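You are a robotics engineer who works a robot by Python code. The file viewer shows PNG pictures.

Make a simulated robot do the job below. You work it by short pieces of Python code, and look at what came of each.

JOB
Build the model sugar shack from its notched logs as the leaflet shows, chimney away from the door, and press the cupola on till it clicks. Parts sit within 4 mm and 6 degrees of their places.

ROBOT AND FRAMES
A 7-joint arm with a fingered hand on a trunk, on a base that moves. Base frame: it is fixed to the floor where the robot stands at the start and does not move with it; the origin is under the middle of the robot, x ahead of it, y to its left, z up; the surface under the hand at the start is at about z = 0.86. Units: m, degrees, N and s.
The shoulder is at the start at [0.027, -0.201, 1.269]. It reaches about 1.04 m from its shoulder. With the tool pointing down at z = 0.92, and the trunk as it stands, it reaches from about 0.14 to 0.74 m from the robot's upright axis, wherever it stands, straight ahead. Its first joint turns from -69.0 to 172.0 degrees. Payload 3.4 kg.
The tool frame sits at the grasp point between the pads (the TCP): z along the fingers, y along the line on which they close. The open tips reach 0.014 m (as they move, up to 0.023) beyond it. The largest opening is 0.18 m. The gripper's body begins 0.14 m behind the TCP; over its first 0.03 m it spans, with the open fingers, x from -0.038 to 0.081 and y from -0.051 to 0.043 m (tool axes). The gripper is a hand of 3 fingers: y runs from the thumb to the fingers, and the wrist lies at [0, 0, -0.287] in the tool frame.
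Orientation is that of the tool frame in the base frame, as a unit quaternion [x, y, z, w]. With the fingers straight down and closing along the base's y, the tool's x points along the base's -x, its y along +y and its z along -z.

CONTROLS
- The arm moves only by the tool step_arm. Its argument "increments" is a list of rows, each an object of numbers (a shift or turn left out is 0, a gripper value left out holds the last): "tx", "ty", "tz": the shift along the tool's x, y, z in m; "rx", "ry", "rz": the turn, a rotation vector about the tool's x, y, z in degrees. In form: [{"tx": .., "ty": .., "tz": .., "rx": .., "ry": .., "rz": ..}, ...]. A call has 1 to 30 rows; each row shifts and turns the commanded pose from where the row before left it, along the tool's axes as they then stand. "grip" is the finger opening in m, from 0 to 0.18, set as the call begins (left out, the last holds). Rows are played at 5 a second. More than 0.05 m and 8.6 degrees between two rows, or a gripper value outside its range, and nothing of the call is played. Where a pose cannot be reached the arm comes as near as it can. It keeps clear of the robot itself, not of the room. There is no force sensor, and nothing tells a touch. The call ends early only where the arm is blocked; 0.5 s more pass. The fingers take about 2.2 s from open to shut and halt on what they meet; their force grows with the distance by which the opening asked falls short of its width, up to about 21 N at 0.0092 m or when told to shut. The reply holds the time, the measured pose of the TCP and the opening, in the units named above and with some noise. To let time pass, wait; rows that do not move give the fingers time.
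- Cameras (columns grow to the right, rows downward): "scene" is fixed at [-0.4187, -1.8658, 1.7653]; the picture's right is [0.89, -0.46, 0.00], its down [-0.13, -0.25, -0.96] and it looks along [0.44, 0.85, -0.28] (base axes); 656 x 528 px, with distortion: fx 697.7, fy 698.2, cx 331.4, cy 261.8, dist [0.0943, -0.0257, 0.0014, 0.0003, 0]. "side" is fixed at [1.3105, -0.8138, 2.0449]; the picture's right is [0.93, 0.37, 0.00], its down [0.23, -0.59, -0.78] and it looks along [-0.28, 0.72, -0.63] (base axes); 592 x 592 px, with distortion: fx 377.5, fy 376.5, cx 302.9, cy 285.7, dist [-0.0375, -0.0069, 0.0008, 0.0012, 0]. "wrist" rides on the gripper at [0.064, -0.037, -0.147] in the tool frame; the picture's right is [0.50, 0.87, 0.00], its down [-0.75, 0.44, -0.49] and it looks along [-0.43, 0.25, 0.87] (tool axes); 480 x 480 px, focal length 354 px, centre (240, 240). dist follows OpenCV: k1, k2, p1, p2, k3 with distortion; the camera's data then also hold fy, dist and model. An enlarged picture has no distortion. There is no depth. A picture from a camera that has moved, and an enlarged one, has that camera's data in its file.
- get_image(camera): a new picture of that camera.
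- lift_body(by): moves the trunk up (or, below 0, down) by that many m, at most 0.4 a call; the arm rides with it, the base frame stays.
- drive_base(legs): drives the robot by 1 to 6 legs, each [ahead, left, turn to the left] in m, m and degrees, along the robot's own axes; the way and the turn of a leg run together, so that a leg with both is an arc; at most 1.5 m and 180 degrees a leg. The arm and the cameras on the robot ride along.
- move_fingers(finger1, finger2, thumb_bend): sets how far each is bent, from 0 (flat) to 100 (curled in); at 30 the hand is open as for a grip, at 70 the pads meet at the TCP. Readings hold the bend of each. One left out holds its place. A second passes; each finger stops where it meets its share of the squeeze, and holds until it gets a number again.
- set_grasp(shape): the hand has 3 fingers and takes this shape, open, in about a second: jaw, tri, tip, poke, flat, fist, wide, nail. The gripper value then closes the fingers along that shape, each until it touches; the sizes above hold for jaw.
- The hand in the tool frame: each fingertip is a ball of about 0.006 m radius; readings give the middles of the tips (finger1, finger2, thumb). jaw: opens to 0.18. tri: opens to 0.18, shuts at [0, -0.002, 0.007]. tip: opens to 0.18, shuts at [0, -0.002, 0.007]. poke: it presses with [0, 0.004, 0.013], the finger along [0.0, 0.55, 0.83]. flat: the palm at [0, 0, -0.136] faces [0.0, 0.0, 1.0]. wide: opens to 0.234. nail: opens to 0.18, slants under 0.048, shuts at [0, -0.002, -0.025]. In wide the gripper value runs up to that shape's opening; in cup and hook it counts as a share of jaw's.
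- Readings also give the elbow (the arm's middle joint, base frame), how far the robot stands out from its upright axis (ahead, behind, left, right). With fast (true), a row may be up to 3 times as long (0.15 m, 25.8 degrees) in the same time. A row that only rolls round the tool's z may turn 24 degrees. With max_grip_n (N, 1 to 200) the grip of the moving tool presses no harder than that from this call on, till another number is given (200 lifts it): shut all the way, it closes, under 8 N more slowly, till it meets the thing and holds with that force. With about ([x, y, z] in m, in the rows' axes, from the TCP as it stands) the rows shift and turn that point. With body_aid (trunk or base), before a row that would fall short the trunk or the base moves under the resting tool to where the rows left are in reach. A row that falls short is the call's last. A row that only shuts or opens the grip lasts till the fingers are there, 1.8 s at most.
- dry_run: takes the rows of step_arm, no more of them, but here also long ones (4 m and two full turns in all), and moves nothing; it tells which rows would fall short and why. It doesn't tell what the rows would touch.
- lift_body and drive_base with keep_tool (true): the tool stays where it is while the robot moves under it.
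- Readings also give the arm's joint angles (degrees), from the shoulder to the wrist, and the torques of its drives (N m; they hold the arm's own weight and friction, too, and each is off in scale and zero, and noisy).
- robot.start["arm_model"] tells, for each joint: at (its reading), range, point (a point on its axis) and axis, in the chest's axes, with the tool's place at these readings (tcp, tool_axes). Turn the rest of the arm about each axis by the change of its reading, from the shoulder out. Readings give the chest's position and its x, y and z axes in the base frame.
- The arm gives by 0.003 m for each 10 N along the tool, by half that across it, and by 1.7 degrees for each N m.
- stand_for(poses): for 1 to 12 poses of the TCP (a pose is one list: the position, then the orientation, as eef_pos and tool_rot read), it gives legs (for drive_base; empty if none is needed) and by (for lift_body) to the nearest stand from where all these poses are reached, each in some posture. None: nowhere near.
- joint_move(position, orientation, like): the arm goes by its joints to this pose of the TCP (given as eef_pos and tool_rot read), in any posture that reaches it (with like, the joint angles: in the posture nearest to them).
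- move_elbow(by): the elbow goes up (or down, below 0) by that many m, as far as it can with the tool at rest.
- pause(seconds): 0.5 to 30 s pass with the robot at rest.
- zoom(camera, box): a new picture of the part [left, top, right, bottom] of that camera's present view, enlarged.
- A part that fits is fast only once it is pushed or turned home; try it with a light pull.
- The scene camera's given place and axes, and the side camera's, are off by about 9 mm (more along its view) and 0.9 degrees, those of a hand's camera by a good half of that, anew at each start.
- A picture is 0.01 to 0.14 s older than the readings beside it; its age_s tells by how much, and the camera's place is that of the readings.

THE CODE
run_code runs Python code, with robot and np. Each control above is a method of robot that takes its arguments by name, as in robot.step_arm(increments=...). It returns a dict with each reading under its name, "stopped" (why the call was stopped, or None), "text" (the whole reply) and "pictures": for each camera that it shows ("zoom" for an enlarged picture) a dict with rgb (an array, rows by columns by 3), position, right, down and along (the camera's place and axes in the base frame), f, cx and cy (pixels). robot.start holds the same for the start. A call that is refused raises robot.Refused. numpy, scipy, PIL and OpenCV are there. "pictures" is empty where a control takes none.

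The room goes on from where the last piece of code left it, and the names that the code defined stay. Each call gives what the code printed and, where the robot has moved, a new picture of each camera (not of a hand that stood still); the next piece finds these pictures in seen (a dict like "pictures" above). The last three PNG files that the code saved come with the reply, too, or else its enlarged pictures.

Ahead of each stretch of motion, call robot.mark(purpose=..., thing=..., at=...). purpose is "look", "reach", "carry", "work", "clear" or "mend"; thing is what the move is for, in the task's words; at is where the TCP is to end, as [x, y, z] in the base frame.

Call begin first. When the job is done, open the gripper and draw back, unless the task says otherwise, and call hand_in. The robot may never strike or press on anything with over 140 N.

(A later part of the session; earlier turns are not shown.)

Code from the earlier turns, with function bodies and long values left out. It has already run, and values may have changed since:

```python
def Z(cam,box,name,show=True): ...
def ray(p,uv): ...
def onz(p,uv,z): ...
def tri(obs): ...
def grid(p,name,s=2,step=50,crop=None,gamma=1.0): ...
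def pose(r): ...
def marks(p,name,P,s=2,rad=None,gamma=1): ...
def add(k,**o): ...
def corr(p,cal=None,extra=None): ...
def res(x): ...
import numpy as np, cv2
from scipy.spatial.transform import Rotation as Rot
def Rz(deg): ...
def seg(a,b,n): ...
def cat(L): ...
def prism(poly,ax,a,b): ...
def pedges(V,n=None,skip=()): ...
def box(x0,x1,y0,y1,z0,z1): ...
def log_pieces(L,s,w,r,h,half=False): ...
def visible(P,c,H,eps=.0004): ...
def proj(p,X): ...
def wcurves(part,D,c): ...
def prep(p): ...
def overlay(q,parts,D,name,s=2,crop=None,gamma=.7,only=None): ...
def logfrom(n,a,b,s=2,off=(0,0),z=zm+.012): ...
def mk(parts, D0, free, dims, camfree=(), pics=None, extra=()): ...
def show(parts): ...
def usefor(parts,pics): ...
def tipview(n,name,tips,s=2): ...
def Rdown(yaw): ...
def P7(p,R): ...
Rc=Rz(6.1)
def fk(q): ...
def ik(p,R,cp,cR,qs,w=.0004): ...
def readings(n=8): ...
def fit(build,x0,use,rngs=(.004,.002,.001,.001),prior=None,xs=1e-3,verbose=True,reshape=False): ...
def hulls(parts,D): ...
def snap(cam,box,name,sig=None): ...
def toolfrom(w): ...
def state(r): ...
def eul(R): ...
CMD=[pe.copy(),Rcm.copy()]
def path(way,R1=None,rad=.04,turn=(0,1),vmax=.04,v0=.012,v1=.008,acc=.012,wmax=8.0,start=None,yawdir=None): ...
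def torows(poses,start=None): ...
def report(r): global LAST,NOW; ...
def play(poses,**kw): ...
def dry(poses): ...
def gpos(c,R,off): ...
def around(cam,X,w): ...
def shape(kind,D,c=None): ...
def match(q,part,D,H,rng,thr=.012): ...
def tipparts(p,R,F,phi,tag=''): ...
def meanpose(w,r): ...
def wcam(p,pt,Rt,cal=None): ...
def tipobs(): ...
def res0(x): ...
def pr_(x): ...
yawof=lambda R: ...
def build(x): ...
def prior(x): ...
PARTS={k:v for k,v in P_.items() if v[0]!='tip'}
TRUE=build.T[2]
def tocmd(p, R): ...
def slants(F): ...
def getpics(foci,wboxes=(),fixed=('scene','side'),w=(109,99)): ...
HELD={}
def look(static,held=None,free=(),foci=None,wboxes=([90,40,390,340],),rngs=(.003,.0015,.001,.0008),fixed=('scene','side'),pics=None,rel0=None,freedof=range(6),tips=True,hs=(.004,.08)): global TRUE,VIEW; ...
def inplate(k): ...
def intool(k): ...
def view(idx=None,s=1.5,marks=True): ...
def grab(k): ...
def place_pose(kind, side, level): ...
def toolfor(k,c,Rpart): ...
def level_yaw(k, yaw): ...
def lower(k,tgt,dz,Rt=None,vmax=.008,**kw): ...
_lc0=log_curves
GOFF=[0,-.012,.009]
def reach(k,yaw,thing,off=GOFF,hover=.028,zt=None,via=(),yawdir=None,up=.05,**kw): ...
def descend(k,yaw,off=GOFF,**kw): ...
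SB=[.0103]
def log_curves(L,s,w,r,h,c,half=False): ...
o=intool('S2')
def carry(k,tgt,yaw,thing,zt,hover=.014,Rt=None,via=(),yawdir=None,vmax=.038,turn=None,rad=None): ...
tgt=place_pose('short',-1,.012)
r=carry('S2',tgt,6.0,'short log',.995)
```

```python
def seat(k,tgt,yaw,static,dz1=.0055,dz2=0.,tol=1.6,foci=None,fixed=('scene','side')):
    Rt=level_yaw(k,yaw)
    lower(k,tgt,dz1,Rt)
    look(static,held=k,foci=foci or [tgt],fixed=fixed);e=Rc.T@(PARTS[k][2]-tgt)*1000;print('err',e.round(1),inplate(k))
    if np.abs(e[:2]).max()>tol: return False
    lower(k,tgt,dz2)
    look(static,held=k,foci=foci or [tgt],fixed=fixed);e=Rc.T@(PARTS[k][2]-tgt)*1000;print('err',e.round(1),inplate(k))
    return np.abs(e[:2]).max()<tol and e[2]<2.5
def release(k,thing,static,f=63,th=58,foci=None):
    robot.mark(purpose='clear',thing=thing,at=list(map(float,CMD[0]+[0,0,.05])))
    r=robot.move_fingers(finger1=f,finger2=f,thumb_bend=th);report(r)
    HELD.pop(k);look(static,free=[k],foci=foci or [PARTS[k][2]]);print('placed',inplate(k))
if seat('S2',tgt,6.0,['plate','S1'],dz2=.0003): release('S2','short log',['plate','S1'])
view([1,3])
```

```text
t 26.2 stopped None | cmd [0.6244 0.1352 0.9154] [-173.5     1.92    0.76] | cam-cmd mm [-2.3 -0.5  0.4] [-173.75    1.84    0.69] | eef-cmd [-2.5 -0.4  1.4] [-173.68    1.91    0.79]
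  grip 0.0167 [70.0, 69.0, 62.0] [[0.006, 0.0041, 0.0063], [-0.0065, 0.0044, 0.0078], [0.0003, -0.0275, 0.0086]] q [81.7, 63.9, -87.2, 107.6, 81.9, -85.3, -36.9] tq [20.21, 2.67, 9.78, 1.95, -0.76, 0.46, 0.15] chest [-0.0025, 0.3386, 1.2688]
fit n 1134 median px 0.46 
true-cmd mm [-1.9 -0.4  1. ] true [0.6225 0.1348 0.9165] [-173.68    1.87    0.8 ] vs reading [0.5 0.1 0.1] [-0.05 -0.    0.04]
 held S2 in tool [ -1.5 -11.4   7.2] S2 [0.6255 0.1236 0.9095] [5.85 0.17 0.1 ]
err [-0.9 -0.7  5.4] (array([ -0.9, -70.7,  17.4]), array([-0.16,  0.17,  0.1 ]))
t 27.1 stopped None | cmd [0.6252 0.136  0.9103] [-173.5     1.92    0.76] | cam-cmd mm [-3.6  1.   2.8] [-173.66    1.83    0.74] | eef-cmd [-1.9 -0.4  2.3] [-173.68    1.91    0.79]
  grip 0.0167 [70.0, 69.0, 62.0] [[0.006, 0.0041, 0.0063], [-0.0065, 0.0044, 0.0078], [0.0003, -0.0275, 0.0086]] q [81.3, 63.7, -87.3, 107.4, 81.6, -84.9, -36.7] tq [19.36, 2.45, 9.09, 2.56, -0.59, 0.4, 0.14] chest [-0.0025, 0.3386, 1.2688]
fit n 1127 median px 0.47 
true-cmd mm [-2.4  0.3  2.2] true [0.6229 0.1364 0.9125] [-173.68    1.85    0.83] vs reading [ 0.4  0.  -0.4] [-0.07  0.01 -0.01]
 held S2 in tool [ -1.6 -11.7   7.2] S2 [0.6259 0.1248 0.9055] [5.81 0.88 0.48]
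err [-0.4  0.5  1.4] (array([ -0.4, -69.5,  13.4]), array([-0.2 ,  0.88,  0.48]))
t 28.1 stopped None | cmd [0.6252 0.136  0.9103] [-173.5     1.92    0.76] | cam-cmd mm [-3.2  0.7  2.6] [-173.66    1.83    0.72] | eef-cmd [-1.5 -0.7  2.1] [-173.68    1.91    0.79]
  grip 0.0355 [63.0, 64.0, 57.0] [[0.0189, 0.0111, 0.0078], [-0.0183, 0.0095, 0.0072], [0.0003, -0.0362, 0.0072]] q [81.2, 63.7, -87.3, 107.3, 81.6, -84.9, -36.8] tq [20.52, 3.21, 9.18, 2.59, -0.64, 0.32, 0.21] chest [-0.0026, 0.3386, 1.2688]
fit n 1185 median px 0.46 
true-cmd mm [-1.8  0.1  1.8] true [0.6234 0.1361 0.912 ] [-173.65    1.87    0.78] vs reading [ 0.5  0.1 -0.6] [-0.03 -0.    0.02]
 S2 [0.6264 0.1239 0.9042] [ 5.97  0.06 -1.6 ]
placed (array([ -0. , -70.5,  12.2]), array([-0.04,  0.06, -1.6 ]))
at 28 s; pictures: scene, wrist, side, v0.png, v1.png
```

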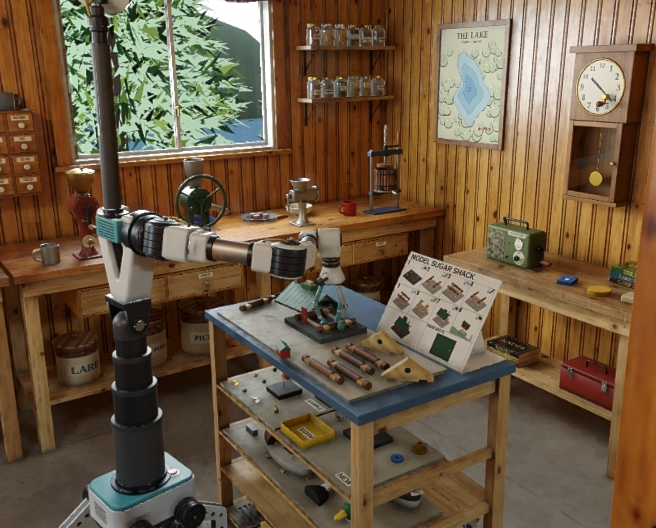

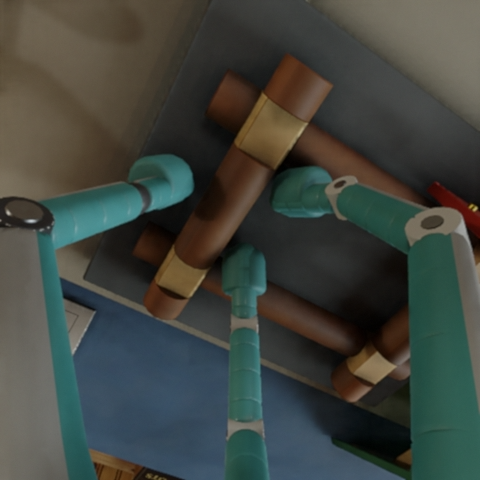

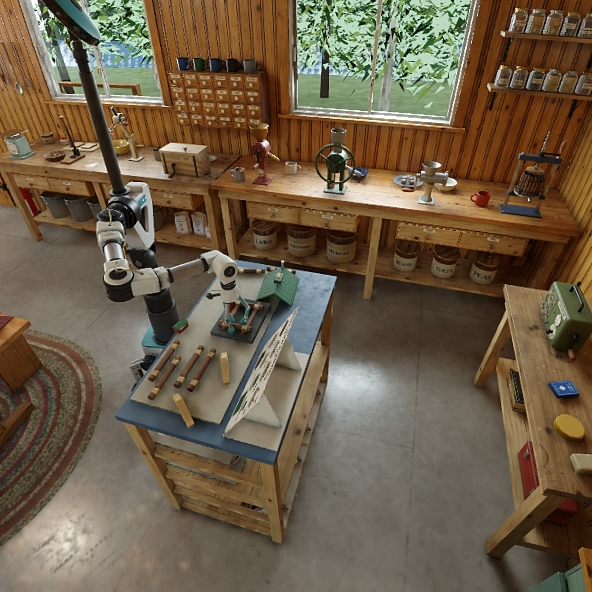

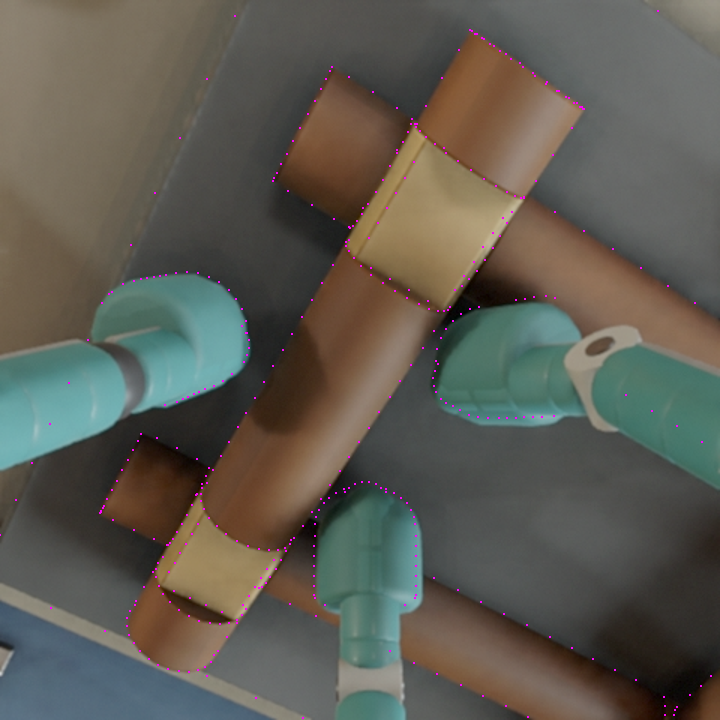

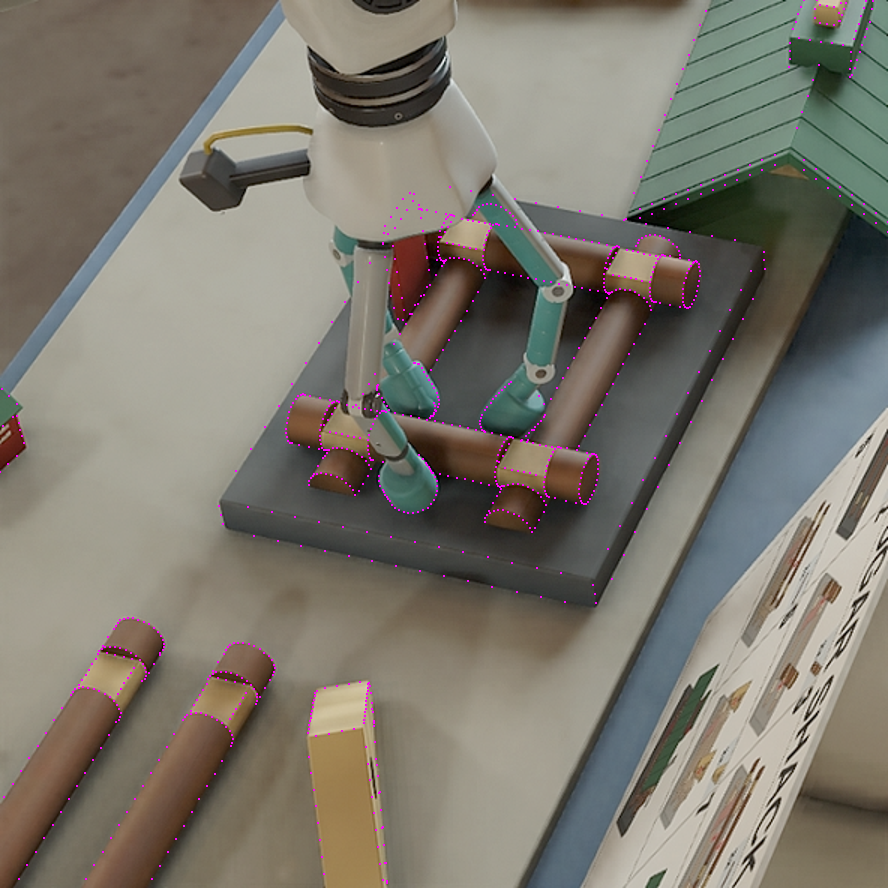

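```python
PARTS['S2']=('short',Rz(6),PARTS['S2'][2])
r=reach('L3',96,'long log',up=.06)
look(['L4','L2','L1','GA'],free=['L3'],foci=[PARTS['L3'][2]]);print(intool('L3'));view([1])
```

```text
15 rows; dry: every row is in reach
fingertips at the last pose, as now bent (base frame): [[0.577, -0.094, 0.915], [0.58, -0.131, 0.915], [0.532, -0.118, 0.915]]
t 31.6 stopped None | cmd [ 0.5695 -0.1137  0.9193] [96.15  0.06 -0.03] | cam-cmd mm [-1.8  0.2  5.1] [96.24  0.13  0.11] | eef-cmd [-1.4 -1.5  4.3] [96.08  0.08  0.09]
  grip 0.0358 [63.0, 63.0, 57.0] [[0.0189, 0.0111, 0.0078], [-0.0183, 0.0095, 0.0072], [0.0003, -0.0362, 0.0072]] q [78.6, 88.2, -84.7, 103.1, 87.4, -82.9, 24.5] tq [11.7, 5.43, 9.5, 2.42, -0.66, 0.45, 0.17] chest [-0.0017, 0.3372, 1.2687]
fit n 1320 median px 0.47 
true-cmd mm [-1.5 -2.4  4.5] true [ 0.568  -0.1161  0.9238] [96.2  0.1  0.1] vs reading [ 0.1 -1.7 -0.1] [0.   0.   0.04]
 L3 [ 0.5557 -0.1149  0.8839] [95.97  0.04 -2.76]
[  2.6 -12.   40. ]
at 32 s; pictures: scene, wrist, side, v0.png
```

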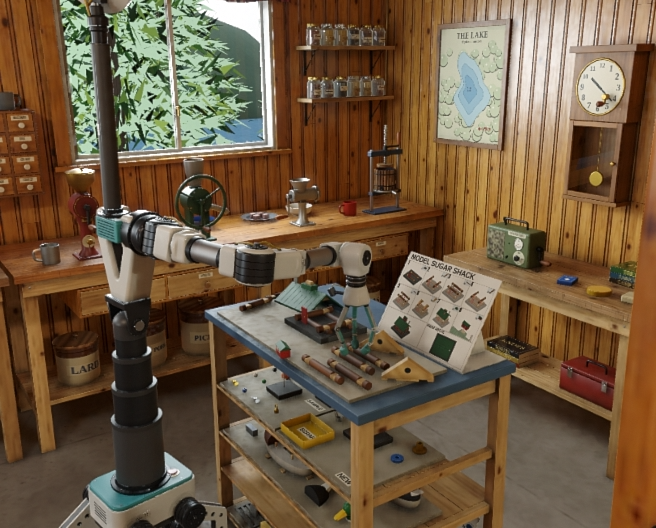

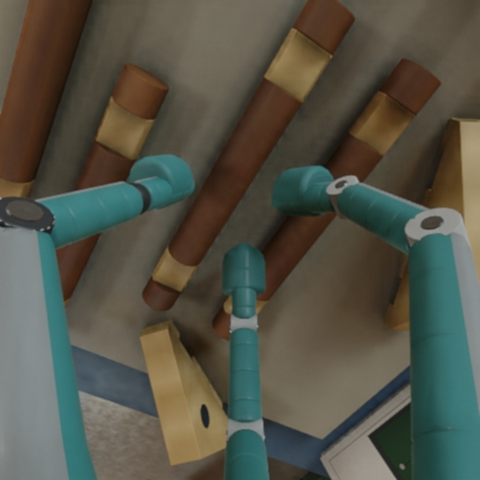

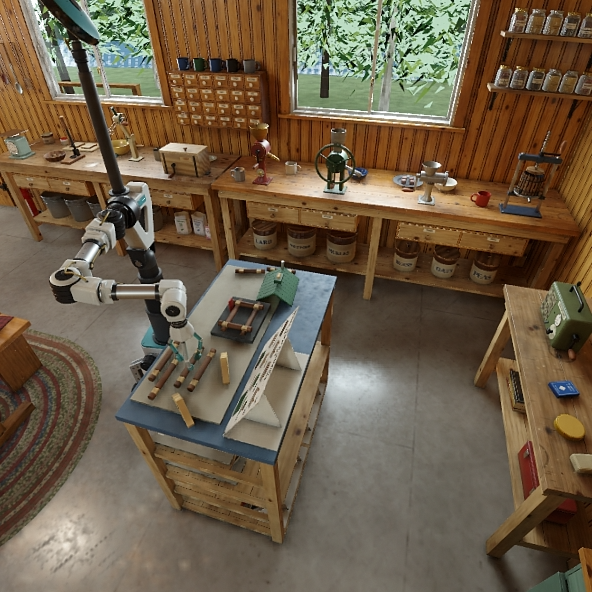

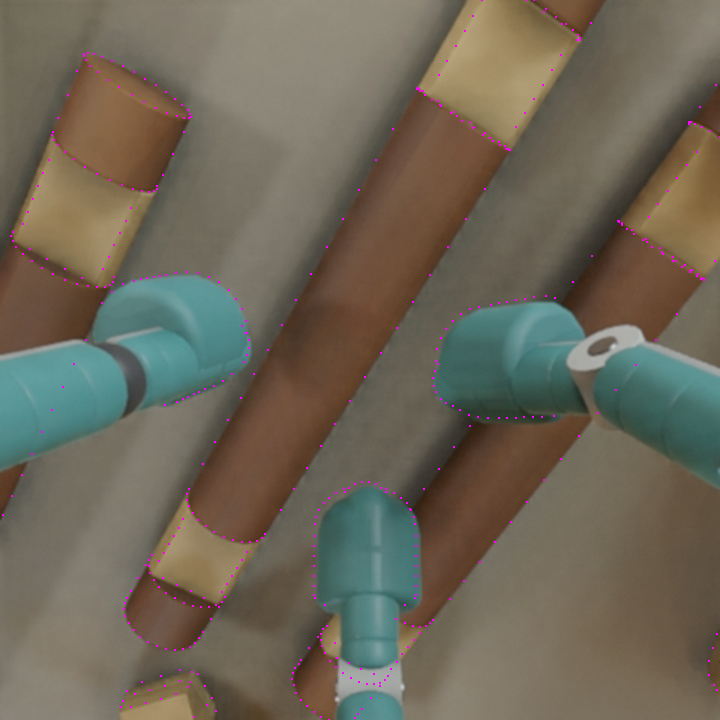

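```python
def pick(k,yaw,static,off=GOFF,f=69,th=63.5,zr=(7,11),ytol=2):
    descend(k,yaw,off)
    look(static+[k],foci=[PARTS[k][2]]);o=intool(k);print('in tool',o)
    if not(abs(o[1]-off[1]*1000)<ytol and zr[0]<o[2]<zr[1]): return False
    grab(k)
    r=robot.move_fingers(finger1=f,finger2=f,thumb_bend=th);report(r)
    look(static,held=k,foci=[CMD[0]],wboxes=([90,0,430,340],));return True
PARTS['L3']=('long',Rz(96),PARTS['L3'][2])
print(pick('L3',96,['L4','L2','L1','GA'],off=[0,-.012,.0095]));view([1])
```

```text
t 32.8 stopped None | cmd [ 0.5691 -0.1113  0.8889] [95.95 -0.05 -0.12] | cam-cmd mm [-1.7  1.4  3. ] [96.32  0.15 -0.08] | eef-cmd [-1.5 -1.8  4.2] [96.16  0.    0.  ]
  grip 0.0358 [63.0, 63.0, 57.0] [[0.0189, 0.0111, 0.0078], [-0.0183, 0.0095, 0.0072], [0.0003, -0.0362, 0.0072]] q [75.6, 87.5, -86.3, 102.8, 86.1, -78.5, 25.1] tq [12.31, 6.33, 9.23, 2.41, -0.62, 0.39, 0.2] chest [-0.0017, 0.3373, 1.2687]
fit n 782 median px 0.59 
true-cmd mm [-2.3 -1.2  3.2] true [ 0.5669 -0.1125  0.8921] [96.27  0.08 -0.05] vs reading [-0.6 -1.  -0.4] [-0.   -0.01  0.03]
in tool [ -1.2 -11.4   8.2]
t 34.2 stopped None | cmd [ 0.5691 -0.1113  0.8889] [95.95 -0.05 -0.12] | cam-cmd mm [-1.9  1.2  2.9] [96.32  0.15 -0.08] | eef-cmd [-1.6 -2.   4. ] [96.16  0.    0.  ]
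  grip 0.0166 [70.0, 69.0, 62.0] [[0.0065, 0.0049, 0.0068], [-0.006, 0.0049, 0.0075], [0.0001, -0.0258, 0.0083]] q [75.6, 87.5, -86.3, 102.9, 86.1, -78.5, 25.1] tq [12.5, 5.57, 9.22, 1.94, -0.57, 0.39, 0.13] chest [-0.0017, 0.3373, 1.2687]
fit n 1087 median px 0.5 
true-cmd mm [-2.4 -1.4  3. ] true [ 0.5667 -0.1127  0.8919] [96.24  0.08 -0.02] vs reading [-0.7 -1.  -0.4] [-0.01  0.02  0.  ]
 held L3 in tool [ -1.  -10.7   7.5] L3 [ 0.5562 -0.1148  0.8843] [96.4  -0.1  -3.51]
True
at 34 s; pictures: scene, wrist, side, v0.png
```

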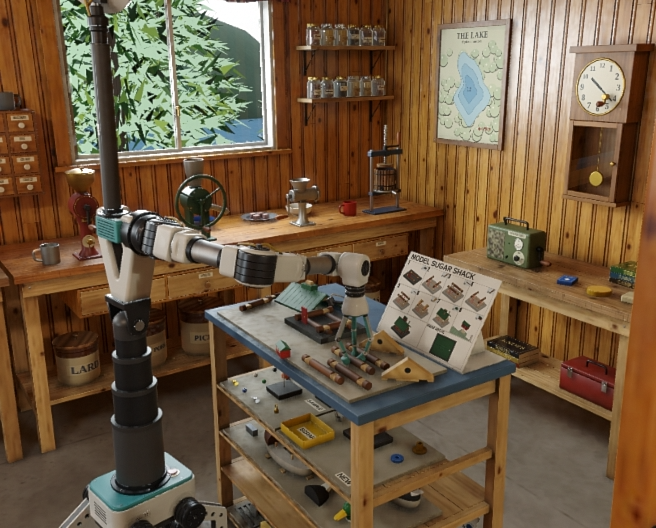

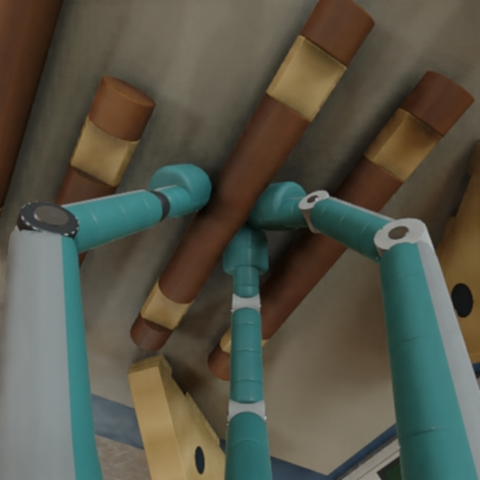

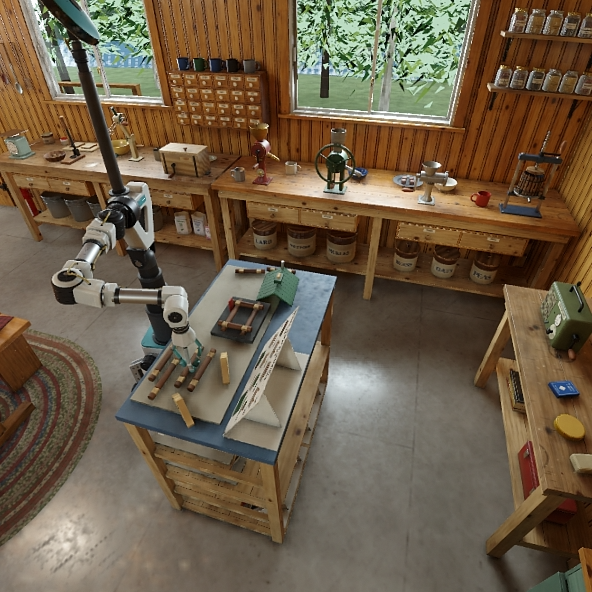

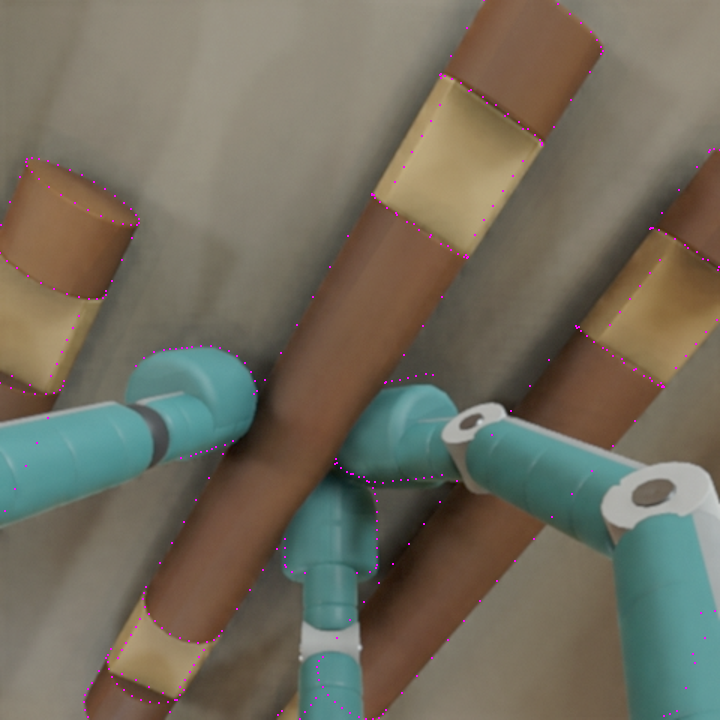

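```python
def unroll(k):
    # the roll about a log's own axis is poorly measured: take it as it lay
    Rh,th=HELD[k];R=TRUE[1]@Rh;e=Rot.from_matrix(R).as_euler('ZYX');R=Rot.from_euler('ZYX',[e[0],e[1],0]).as_matrix();HELD[k]=(TRUE[1].T@R,th);PARTS[k]=(PARTS[k][0],R,PARTS[k][2])
unroll('L3')
tgt=place_pose('long',-1,.024)
r=carry('L3',tgt+Rc@[.003,0,0],96.0,'long log',.995)
look(['plate','S1','S2'],held='L3',foci=[tgt],wboxes=([90,0,430,340],));print(inplate('L3'));view([1,2])
```

```text
15 rows; dry: every row is in reach
fingertips at the last pose, as now bent (base frame): [[0.593, 0.199, 0.93], [0.595, 0.187, 0.93], [0.563, 0.19, 0.929]]
t 37.8 stopped None | cmd [0.5903 0.1931 0.9346] [95.55  0.05 -0.12] | cam-cmd mm [1.1 2.7 4.2] [95.65 -0.2  -0.06] | eef-cmd [1.7 0.2 3.2] [95.75 -0.08 -0.08]
  grip 0.0164 [70.0, 69.0, 62.0] [[0.0053, 0.004, 0.0077], [-0.0071, 0.0042, 0.0075], [-0.0001, -0.0273, 0.0074]] q [81.5, 60.2, -84.1, 112.4, 84.1, -89.3, 61.8] tq [20.77, 2.19, 10.07, 2.57, -0.74, 0.53, 0.13] chest [-0.0021, 0.3395, 1.2694]
fit n 1447 median px 0.49 
true-cmd mm [1.3 0.  2.8] true [0.5916 0.1931 0.9374] [95.74 -0.1  -0.04] vs reading [-0.1 -1.4 -0.9] [-0.04  0.02  0.04]
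 held L3 in tool [ -1.1 -11.3   7.2] L3 [0.5805 0.1909 0.9302] [95.04 -0.25 -2.09]
(array([-38.7,   1. ,  38.1]), array([89.04, -0.25, -2.09]))
at 38 s; pictures: scene, wrist, side, v0.png, v1.png
```

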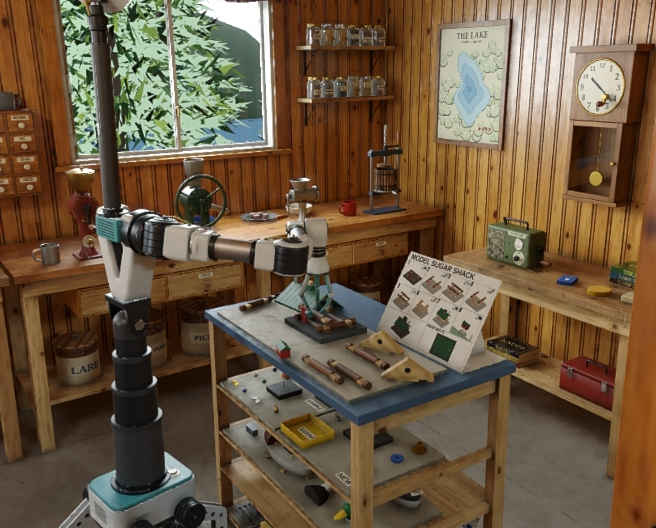

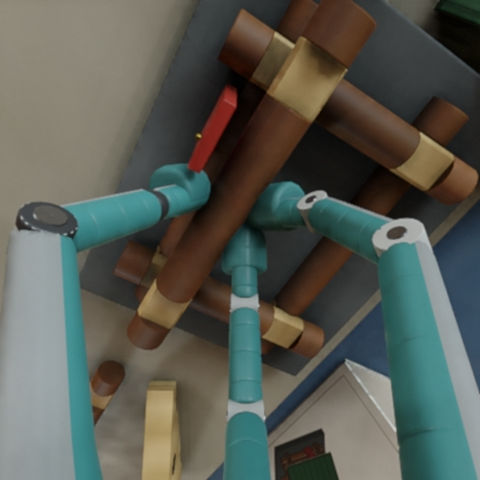

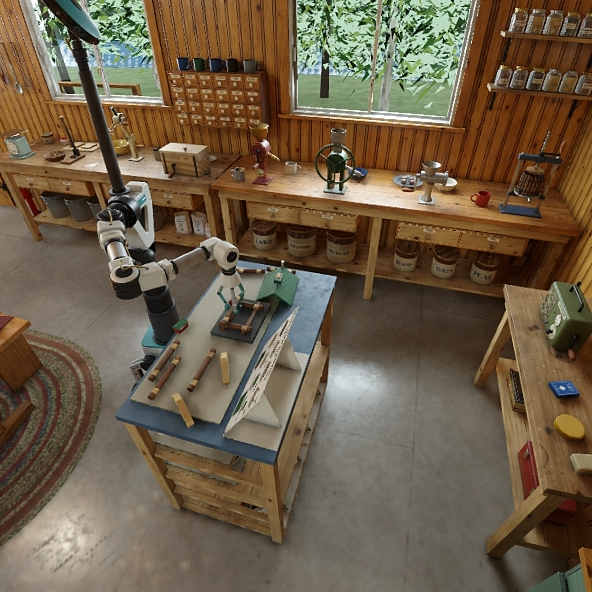

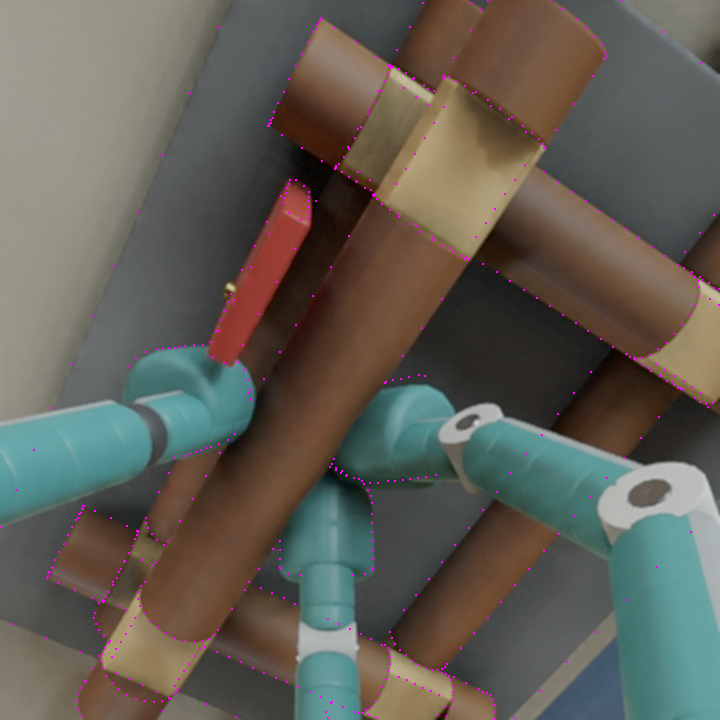

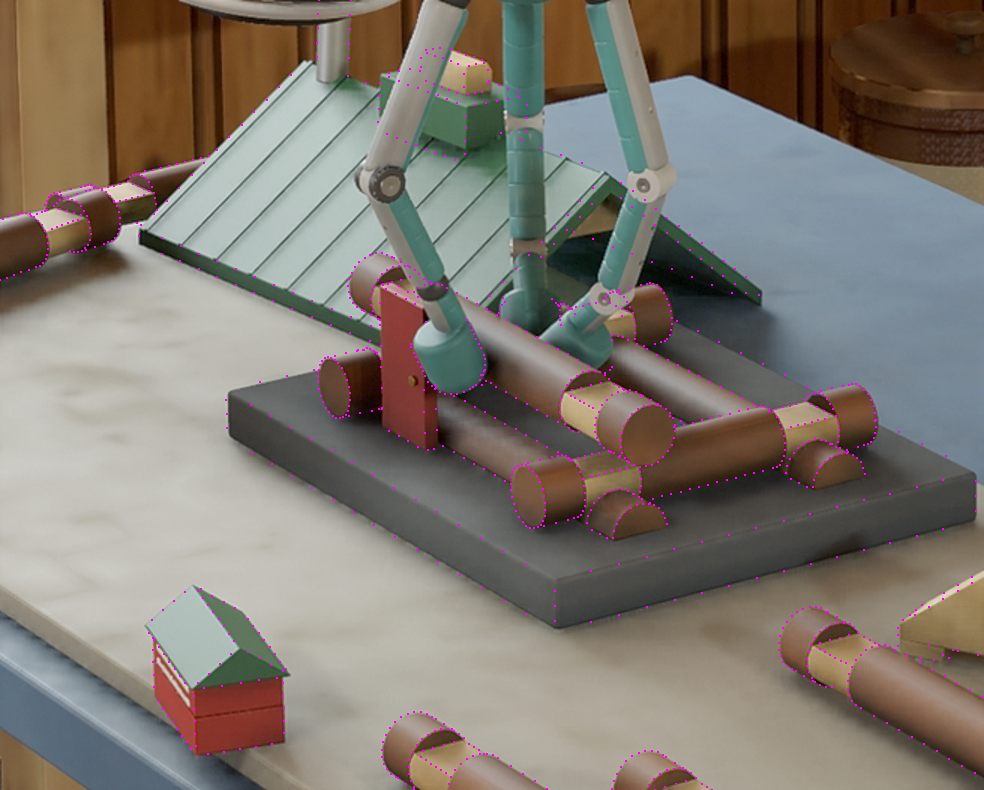

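```python
unroll('L3');tgt=place_pose('long',-1,.024)+Rc@[0,-.0004,0]
_lower0=lower
def seat(k,tgt,yaw,static,dz1=.0065,dz2=0.,tol=1.6,foci=None,fixed=('scene','side'),wb=([90,0,430,340],)):
    if PARTS[k][0] in('long','short'): unroll(k)
    lower(k,tgt,dz1,level_yaw(k,yaw))
    look(static,held=k,foci=foci or [tgt],fixed=fixed,wboxes=wb);e=Rc.T@(PARTS[k][2]-tgt)*1000;print('err',e.round(1),inplate(k))
    dy=(yawof(PARTS[k][1])-yaw+90)%180-90
    if np.abs(e[:2]).max()>tol or abs(dy)>1: return False
    lower(k,tgt,dz2,Rz(-dy)@PARTS[k][1])
    look(static,held=k,foci=foci or [tgt],fixed=fixed,wboxes=wb);e=Rc.T@(PARTS[k][2]-tgt)*1000;print('err',e.round(1),inplate(k))
    return np.abs(e[:2]).max()<tol and e[2]<2.5
def release(k,thing,static,f=63,th=58,foci=None,wb=([90,0,430,340],)):
    robot.mark(purpose='clear',thing=thing,at=list(map(float,CMD[0]+[0,0,.05])))
    r=robot.move_fingers(finger1=f,finger2=f,thumb_bend=th);report(r)
    HELD.pop(k);look(static,free=[k],foci=foci or [PARTS[k][2]],wboxes=wb);print('placed',inplate(k))
    if PARTS[k][0] in('long','short'): PARTS[k]=(PARTS[k][0],Rz(yawof(PARTS[k][1])),PARTS[k][2])
if seat('L3',tgt,96.0,['plate','S1','S2']): release('L3','long log',['plate','S1','S2'])
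view([1,2])
```

```text
t 38.8 stopped None | cmd [0.5841 0.1913 0.927 ] [96.51  0.3  -0.12] | cam-cmd mm [-0.8  2.   4.2] [96.64  0.44 -0.14] | eef-cmd [ 0.  -1.2  2.4] [96.49  0.41 -0.06]
  grip 0.0164 [70.0, 69.0, 62.0] [[0.0053, 0.004, 0.0077], [-0.0071, 0.0042, 0.0075], [-0.0001, -0.0273, 0.0074]] q [80.6, 60.8, -84.5, 113.9, 83.0, -88.9, 61.8] tq [20.69, 3.1, 9.94, 2.58, -0.59, 0.42, 0.1] chest [-0.0021, 0.3394, 1.2693]
fit n 1363 median px 0.52 
true-cmd mm [-0.2 -0.2  2.3] true [0.5839 0.1911 0.9293] [96.68  0.41 -0.07] vs reading [ 0.2 -0.6 -1. ] [0.01 0.03 0.12]
 held L3 in tool [ -1.  -11.3   7.1] L3 [0.5728 0.1887 0.9222] [95.97  0.2  -3.14]
err [-1.5 -0.   6.1] (array([-46.5,  -0.4,  30.1]), array([89.96,  0.2 , -3.14]))
t 39.4 stopped None | cmd [0.5856 0.1914 0.9208] [96.54  0.3  -0.12] | cam-cmd mm [-0.9  3.   4.2] [96.72  0.37 -0.09] | eef-cmd [-1.  -0.   3.4] [96.65  0.33 -0.14]
  grip 0.0164 [70.0, 69.0, 62.0] [[0.0053, 0.004, 0.0077], [-0.0071, 0.0042, 0.0075], [-0.0001, -0.0273, 0.0074]] q [80.0, 60.6, -84.7, 113.5, 82.5, -88.3, 61.6] tq [18.48, 3.0, 8.07, 2.73, -0.49, 0.47, 0.14] chest [-0.0023, 0.3394, 1.2694]
fit n 1334 median px 0.49 
true-cmd mm [-0.7 -0.1  2.4] true [0.5849 0.1913 0.9232] [96.74  0.35 -0.09] vs reading [ 0.2 -1.6 -1.4] [0.   0.03 0.06]
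 held L3 in tool [ -1.  -11.3   7. ] L3 [0.5739 0.189  0.9162] [96.04  0.01 -3.63]
err [-0.5  0.2  0.2] (array([-45.5,  -0.2,  24.2]), array([90.03,  0.01, -3.63]))
t 40.6 stopped None | cmd [0.5856 0.1914 0.9208] [96.54  0.3  -0.12] | cam-cmd mm [-1.4  1.8  1.8] [96.65  0.39 -0.15] | eef-cmd [-0.3 -0.1  2.3] [96.65  0.33 -0.14]
  grip 0.0363 [63.0, 63.0, 57.0] [[0.0188, 0.0108, 0.0071], [-0.0187, 0.0114, 0.0075], [-0.0006, -0.0359, 0.007]] q [79.9, 60.7, -84.8, 113.5, 82.4, -88.2, 61.6] tq [19.58, 3.5, 9.21, 1.96, -0.52, 0.38, 0.17] chest [-0.0022, 0.3395, 1.2694]
fit n 1432 median px 0.52 
true-cmd mm [-0.5 -0.5  1.5] true [0.5851 0.1909 0.9223] [96.67  0.36 -0.15] vs reading [ 0.3 -1.4 -0.5] [-0.   -0.    0.02]
 L3 [0.5735 0.1887 0.9163] [95.98  0.   -2.81]
placed (array([-45.8,  -0.4,  24.2]), array([89.97,  0.  , -2.81]))
at 41 s; pictures: scene, wrist, side, v0.png, v1.png
```

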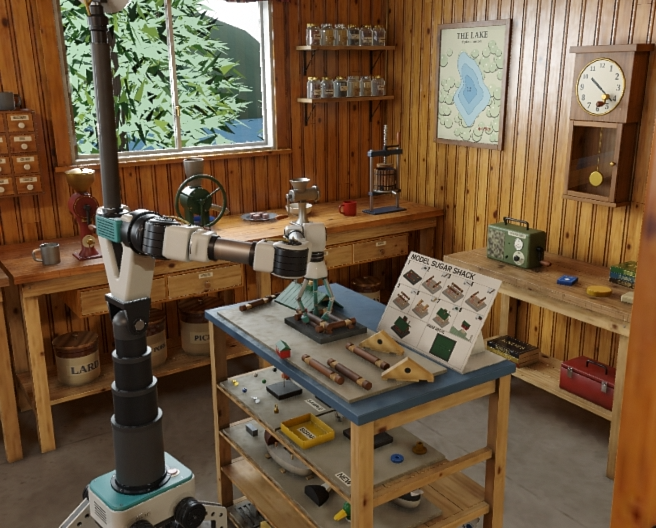

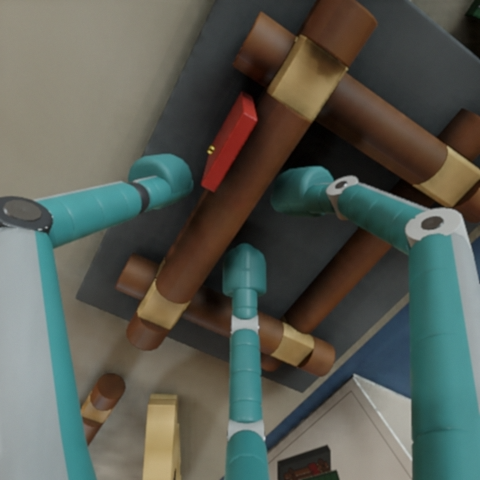

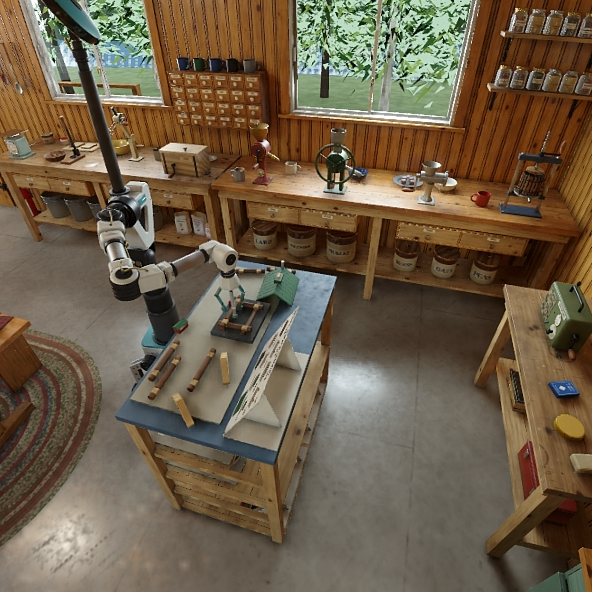

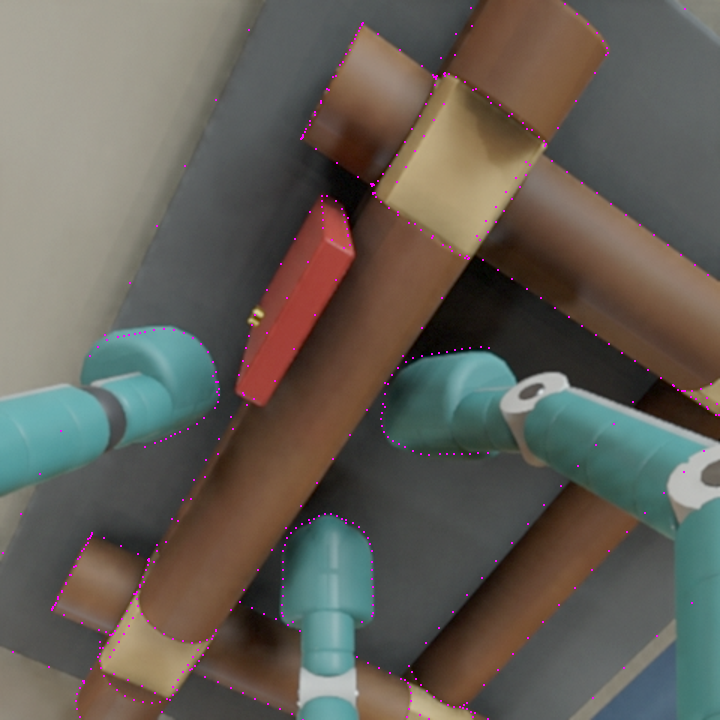

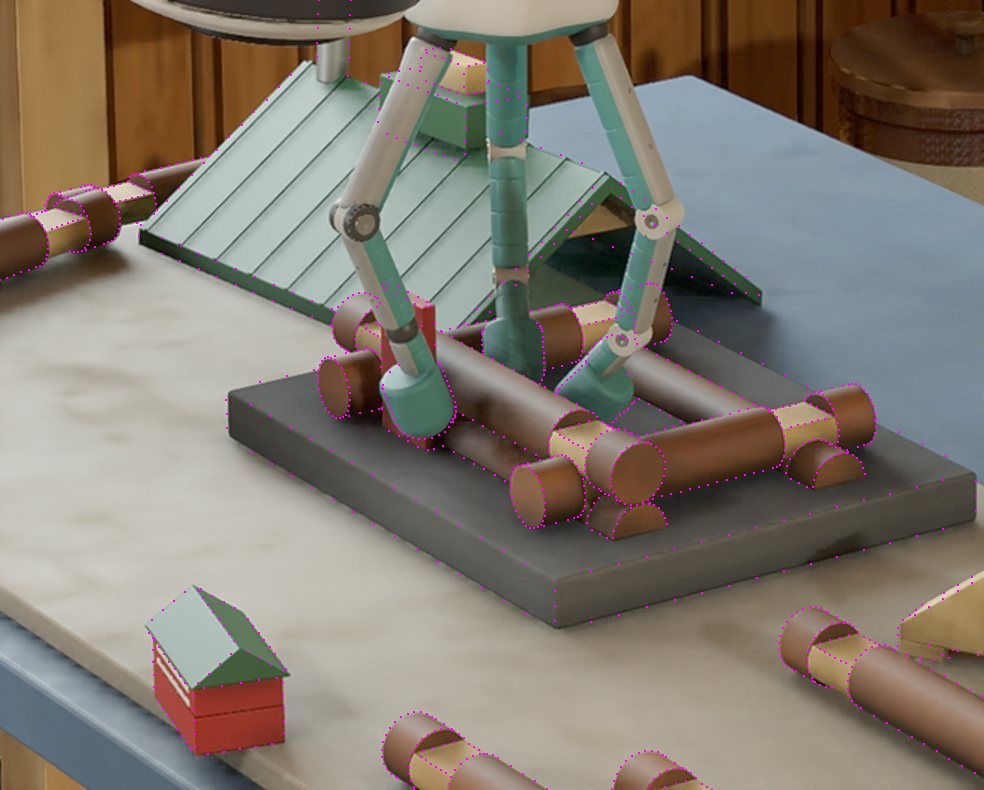

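```python
r=reach('L4',96,'long log',up=.055)
look(['L2','L1','GA','GB'],free=['L4'],foci=[PARTS['L4'][2]],wboxes=([90,0,430,340],));print(intool('L4'))
PARTS['L4']=('long',Rz(yawof(PARTS['L4'][1])),PARTS['L4'][2])
print(pick('L4',96,['L2','L1','GA','GB'],off=[0,-.012,.0095]));view([1])
```

```text
12 rows; dry: every row is in reach
fingertips at the last pose, as now bent (base frame): [[0.631, -0.088, 0.915], [0.635, -0.126, 0.915], [0.586, -0.112, 0.915]]
t 43.5 stopped None | cmd [ 0.623  -0.1074  0.9196] [95.87 -0.06  0.03] | cam-cmd mm [-2.2  2.9  1.8] [95.7  -0.27  0.12] | eef-cmd [-0.5  0.4  2.3] [95.59 -0.17  0.15]
  grip 0.0361 [63.0, 63.0, 57.0] [[0.0188, 0.0108, 0.0071], [-0.0187, 0.0114, 0.0075], [-0.0006, -0.0359, 0.007]] q [79.8, 80.1, -84.4, 92.2, 87.7, -84.2, 22.0] tq [14.77, 5.77, 8.89, 2.84, -0.74, 0.49, 0.15] chest [-0.0014, 0.3375, 1.27]
fit n 1170 median px 0.47 
true-cmd mm [-1.7 -0.3  2.6] true [ 0.6214 -0.1077  0.9222] [95.74 -0.22  0.12] vs reading [-0.3 -2.   0.5] [ 0.01 -0.02  0.09]
 L4 [ 0.6105 -0.1089  0.8839] [95.99 -0.02 -2.15]
[ -0.2 -10.9  38.3]
t 44.7 stopped None | cmd [ 0.6241 -0.1073  0.8908] [96.13  0.16 -0.09] | cam-cmd mm [0.3 1.6 2.9] [96.16  0.47  0.02] | eef-cmd [ 0.3 -0.8  2.1] [96.16  0.41 -0.06]
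  grip 0.0361 [63.0, 63.0, 57.0] [[0.0188, 0.0108, 0.0071], [-0.0187, 0.0114, 0.0075], [-0.0006, -0.0359, 0.007]] q [77.0, 79.1, -85.4, 91.1, 86.3, -80.7, 21.7] tq [14.9, 5.37, 9.01, 2.39, -0.72, 0.41, 0.23] chest [-0.0013, 0.3375, 1.27]
fit n 652 median px 0.56 
true-cmd mm [-0.2 -1.1  2.6] true [ 0.6239 -0.1084  0.8934] [96.24  0.41 -0.01] vs reading [-0.5 -1.5  0.1] [0.02 0.01 0.08]
in tool [  1.1 -13.4   9.5]
t 46.1 stopped None | cmd [ 0.6241 -0.1073  0.8908] [96.13  0.16 -0.09] | cam-cmd mm [0.8 1.5 3.1] [96.24  0.43  0.02] | eef-cmd [ 0.6 -0.7  3.3] [96.16  0.42 -0.22]
  grip 0.0166 [69.0, 69.0, 62.0] [[0.0071, 0.0046, 0.007], [-0.0068, 0.0045, 0.0074], [0.0, -0.0264, 0.0082]] q [77.0, 79.1, -85.4, 91.3, 86.3, -80.7, 21.7] tq [13.94, 5.46, 8.62, 2.46, -0.45, 0.32, 0.13] chest [-0.0015, 0.3377, 1.27]
fit n 859 median px 0.7 
true-cmd mm [-0.1 -1.1  3. ] true [ 0.624  -0.1084  0.8937] [96.21  0.44 -0.07] vs reading [-0.8 -1.5 -0.2] [-0.02  0.03  0.01]
 held L4 in tool [  1.1 -11.4  10.2] L4 [ 0.6126 -0.1086  0.8836] [96.55  0.14 -9.32]
True
at 46 s; pictures: scene, wrist, side, v0.png
```

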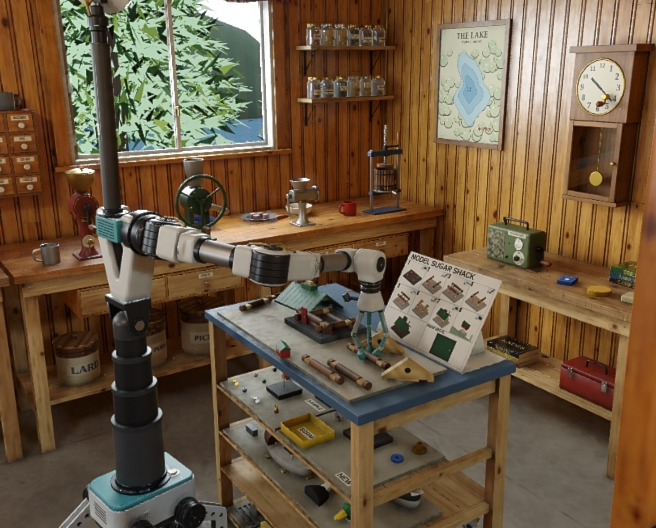

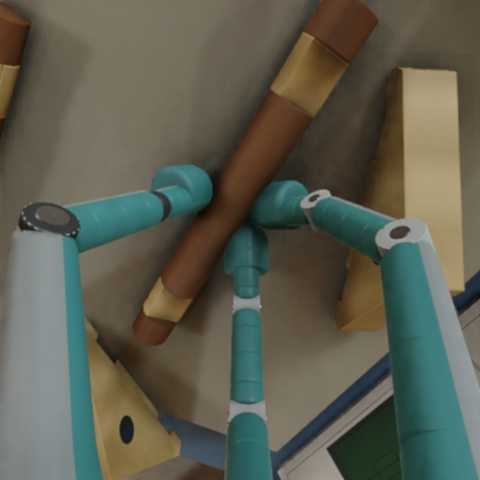

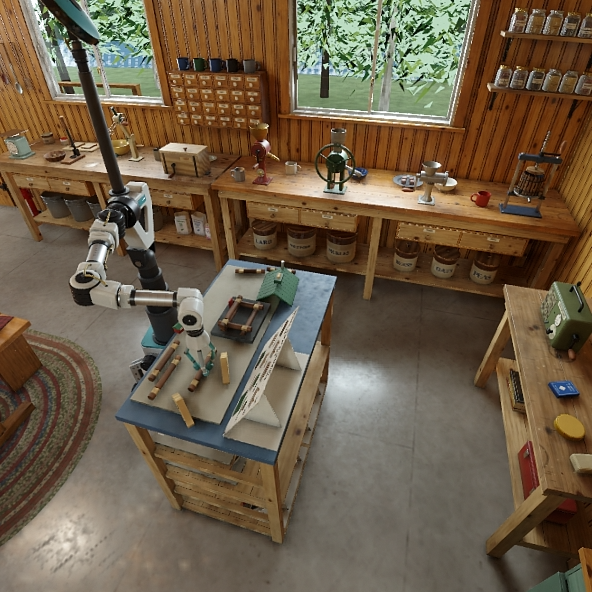

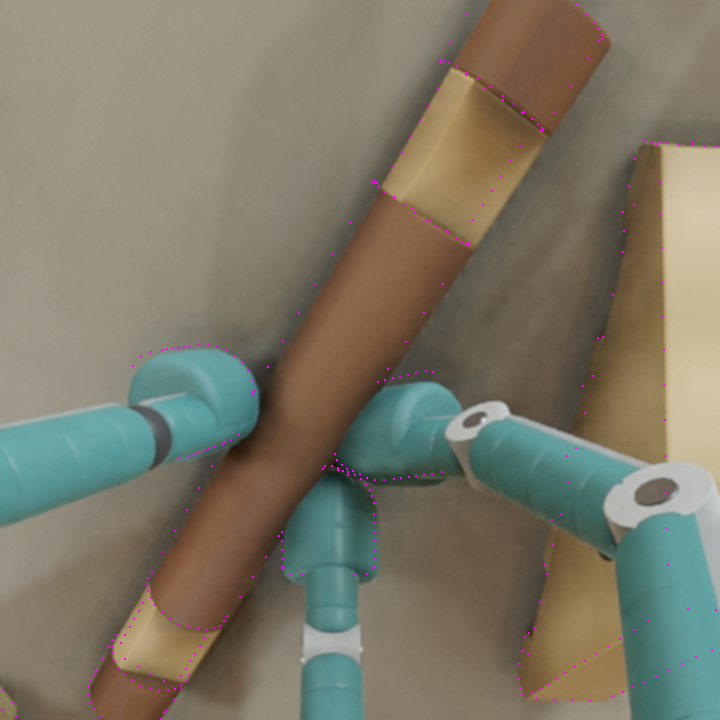

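```python
L=getpics([PARTS['L4'][2]],([90,0,430,340],[250,20,370,140],[120,250,220,350]),w=(80,66))
R0h,t0h=HELD['L4']
def rollfit(k,static,L,rolls=(-30,-20,-10,0,10),dt=((0,0,0),)):
    Rh,th=HELD[k];Rw=TRUE[1]@Rh;e=Rot.from_matrix(Rw).as_euler('ZYX',degrees=True);T1=TRUE[1].copy();out=[]
    for a in rolls:
        for d in dt:
            look(static,held=k,pics=L,rel0=(T1.T@Rot.from_euler('ZYX',[e[0],e[1],a],degrees=True).as_matrix(),th+np.array(d)),rngs=(.004,.002,.0012,.0008));out.append(HELD[k])
    return out
o=rollfit('L4',['L2','L1','GA','GB'],L,(-28,-18,-8),dt=((0,.001,-.001),))
HELD['L4']=o[1];look(['L2','L1','GA','GB'],held='L4',pics=L);view([2,4,5],s=1.5)
```

```text
fit n 980 median px 0.59 
true-cmd mm [-0.2 -1.1  3. ] true [ 0.6239 -0.1084  0.8938] [96.23  0.42 -0.08] vs reading [-0.9 -1.5 -0.2] [-0.    0.02  0.03]
 held L4 in tool [  0.9 -10.2   9.8] L4 [ 0.6136 -0.1087  0.884 ] [ 96.04  -0.01 -33.78]
fit n 971 median px 0.56 
true-cmd mm [-0.2 -1.1  3.1] true [ 0.6239 -0.1084  0.8938] [96.24  0.41 -0.08] vs reading [-0.9 -1.5 -0.1] [0.01 0.02 0.04]
 held L4 in tool [  0.9 -10.2   9.9] L4 [ 0.6137 -0.1087  0.8839] [ 96.01  -0.01 -16.03]
fit n 1029 median px 0.58 
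true-cmd mm [-0.2 -1.1  3. ] true [ 0.6239 -0.1084  0.8938] [96.24  0.42 -0.08] vs reading [-0.9 -1.5 -0.2] [0.   0.02 0.04]
 held L4 in tool [  0.9 -10.1   9.8] L4 [ 0.6137 -0.1087  0.884 ] [96.   -0.03 12.17]
fit n 971 median px 0.55 
true-cmd mm [-0.2 -1.1  3.1] true [ 0.6238 -0.1084  0.8938] [96.24  0.41 -0.08] vs reading [-0.9 -1.5 -0.1] [0.01 0.02 0.04]
 held L4 in tool [  0.9 -10.2   9.9] L4 [ 0.6137 -0.1087  0.8839] [ 96.01   0.01 -14.58]
at 46 s; pictures: v0.png, v1.png, v2.png
```

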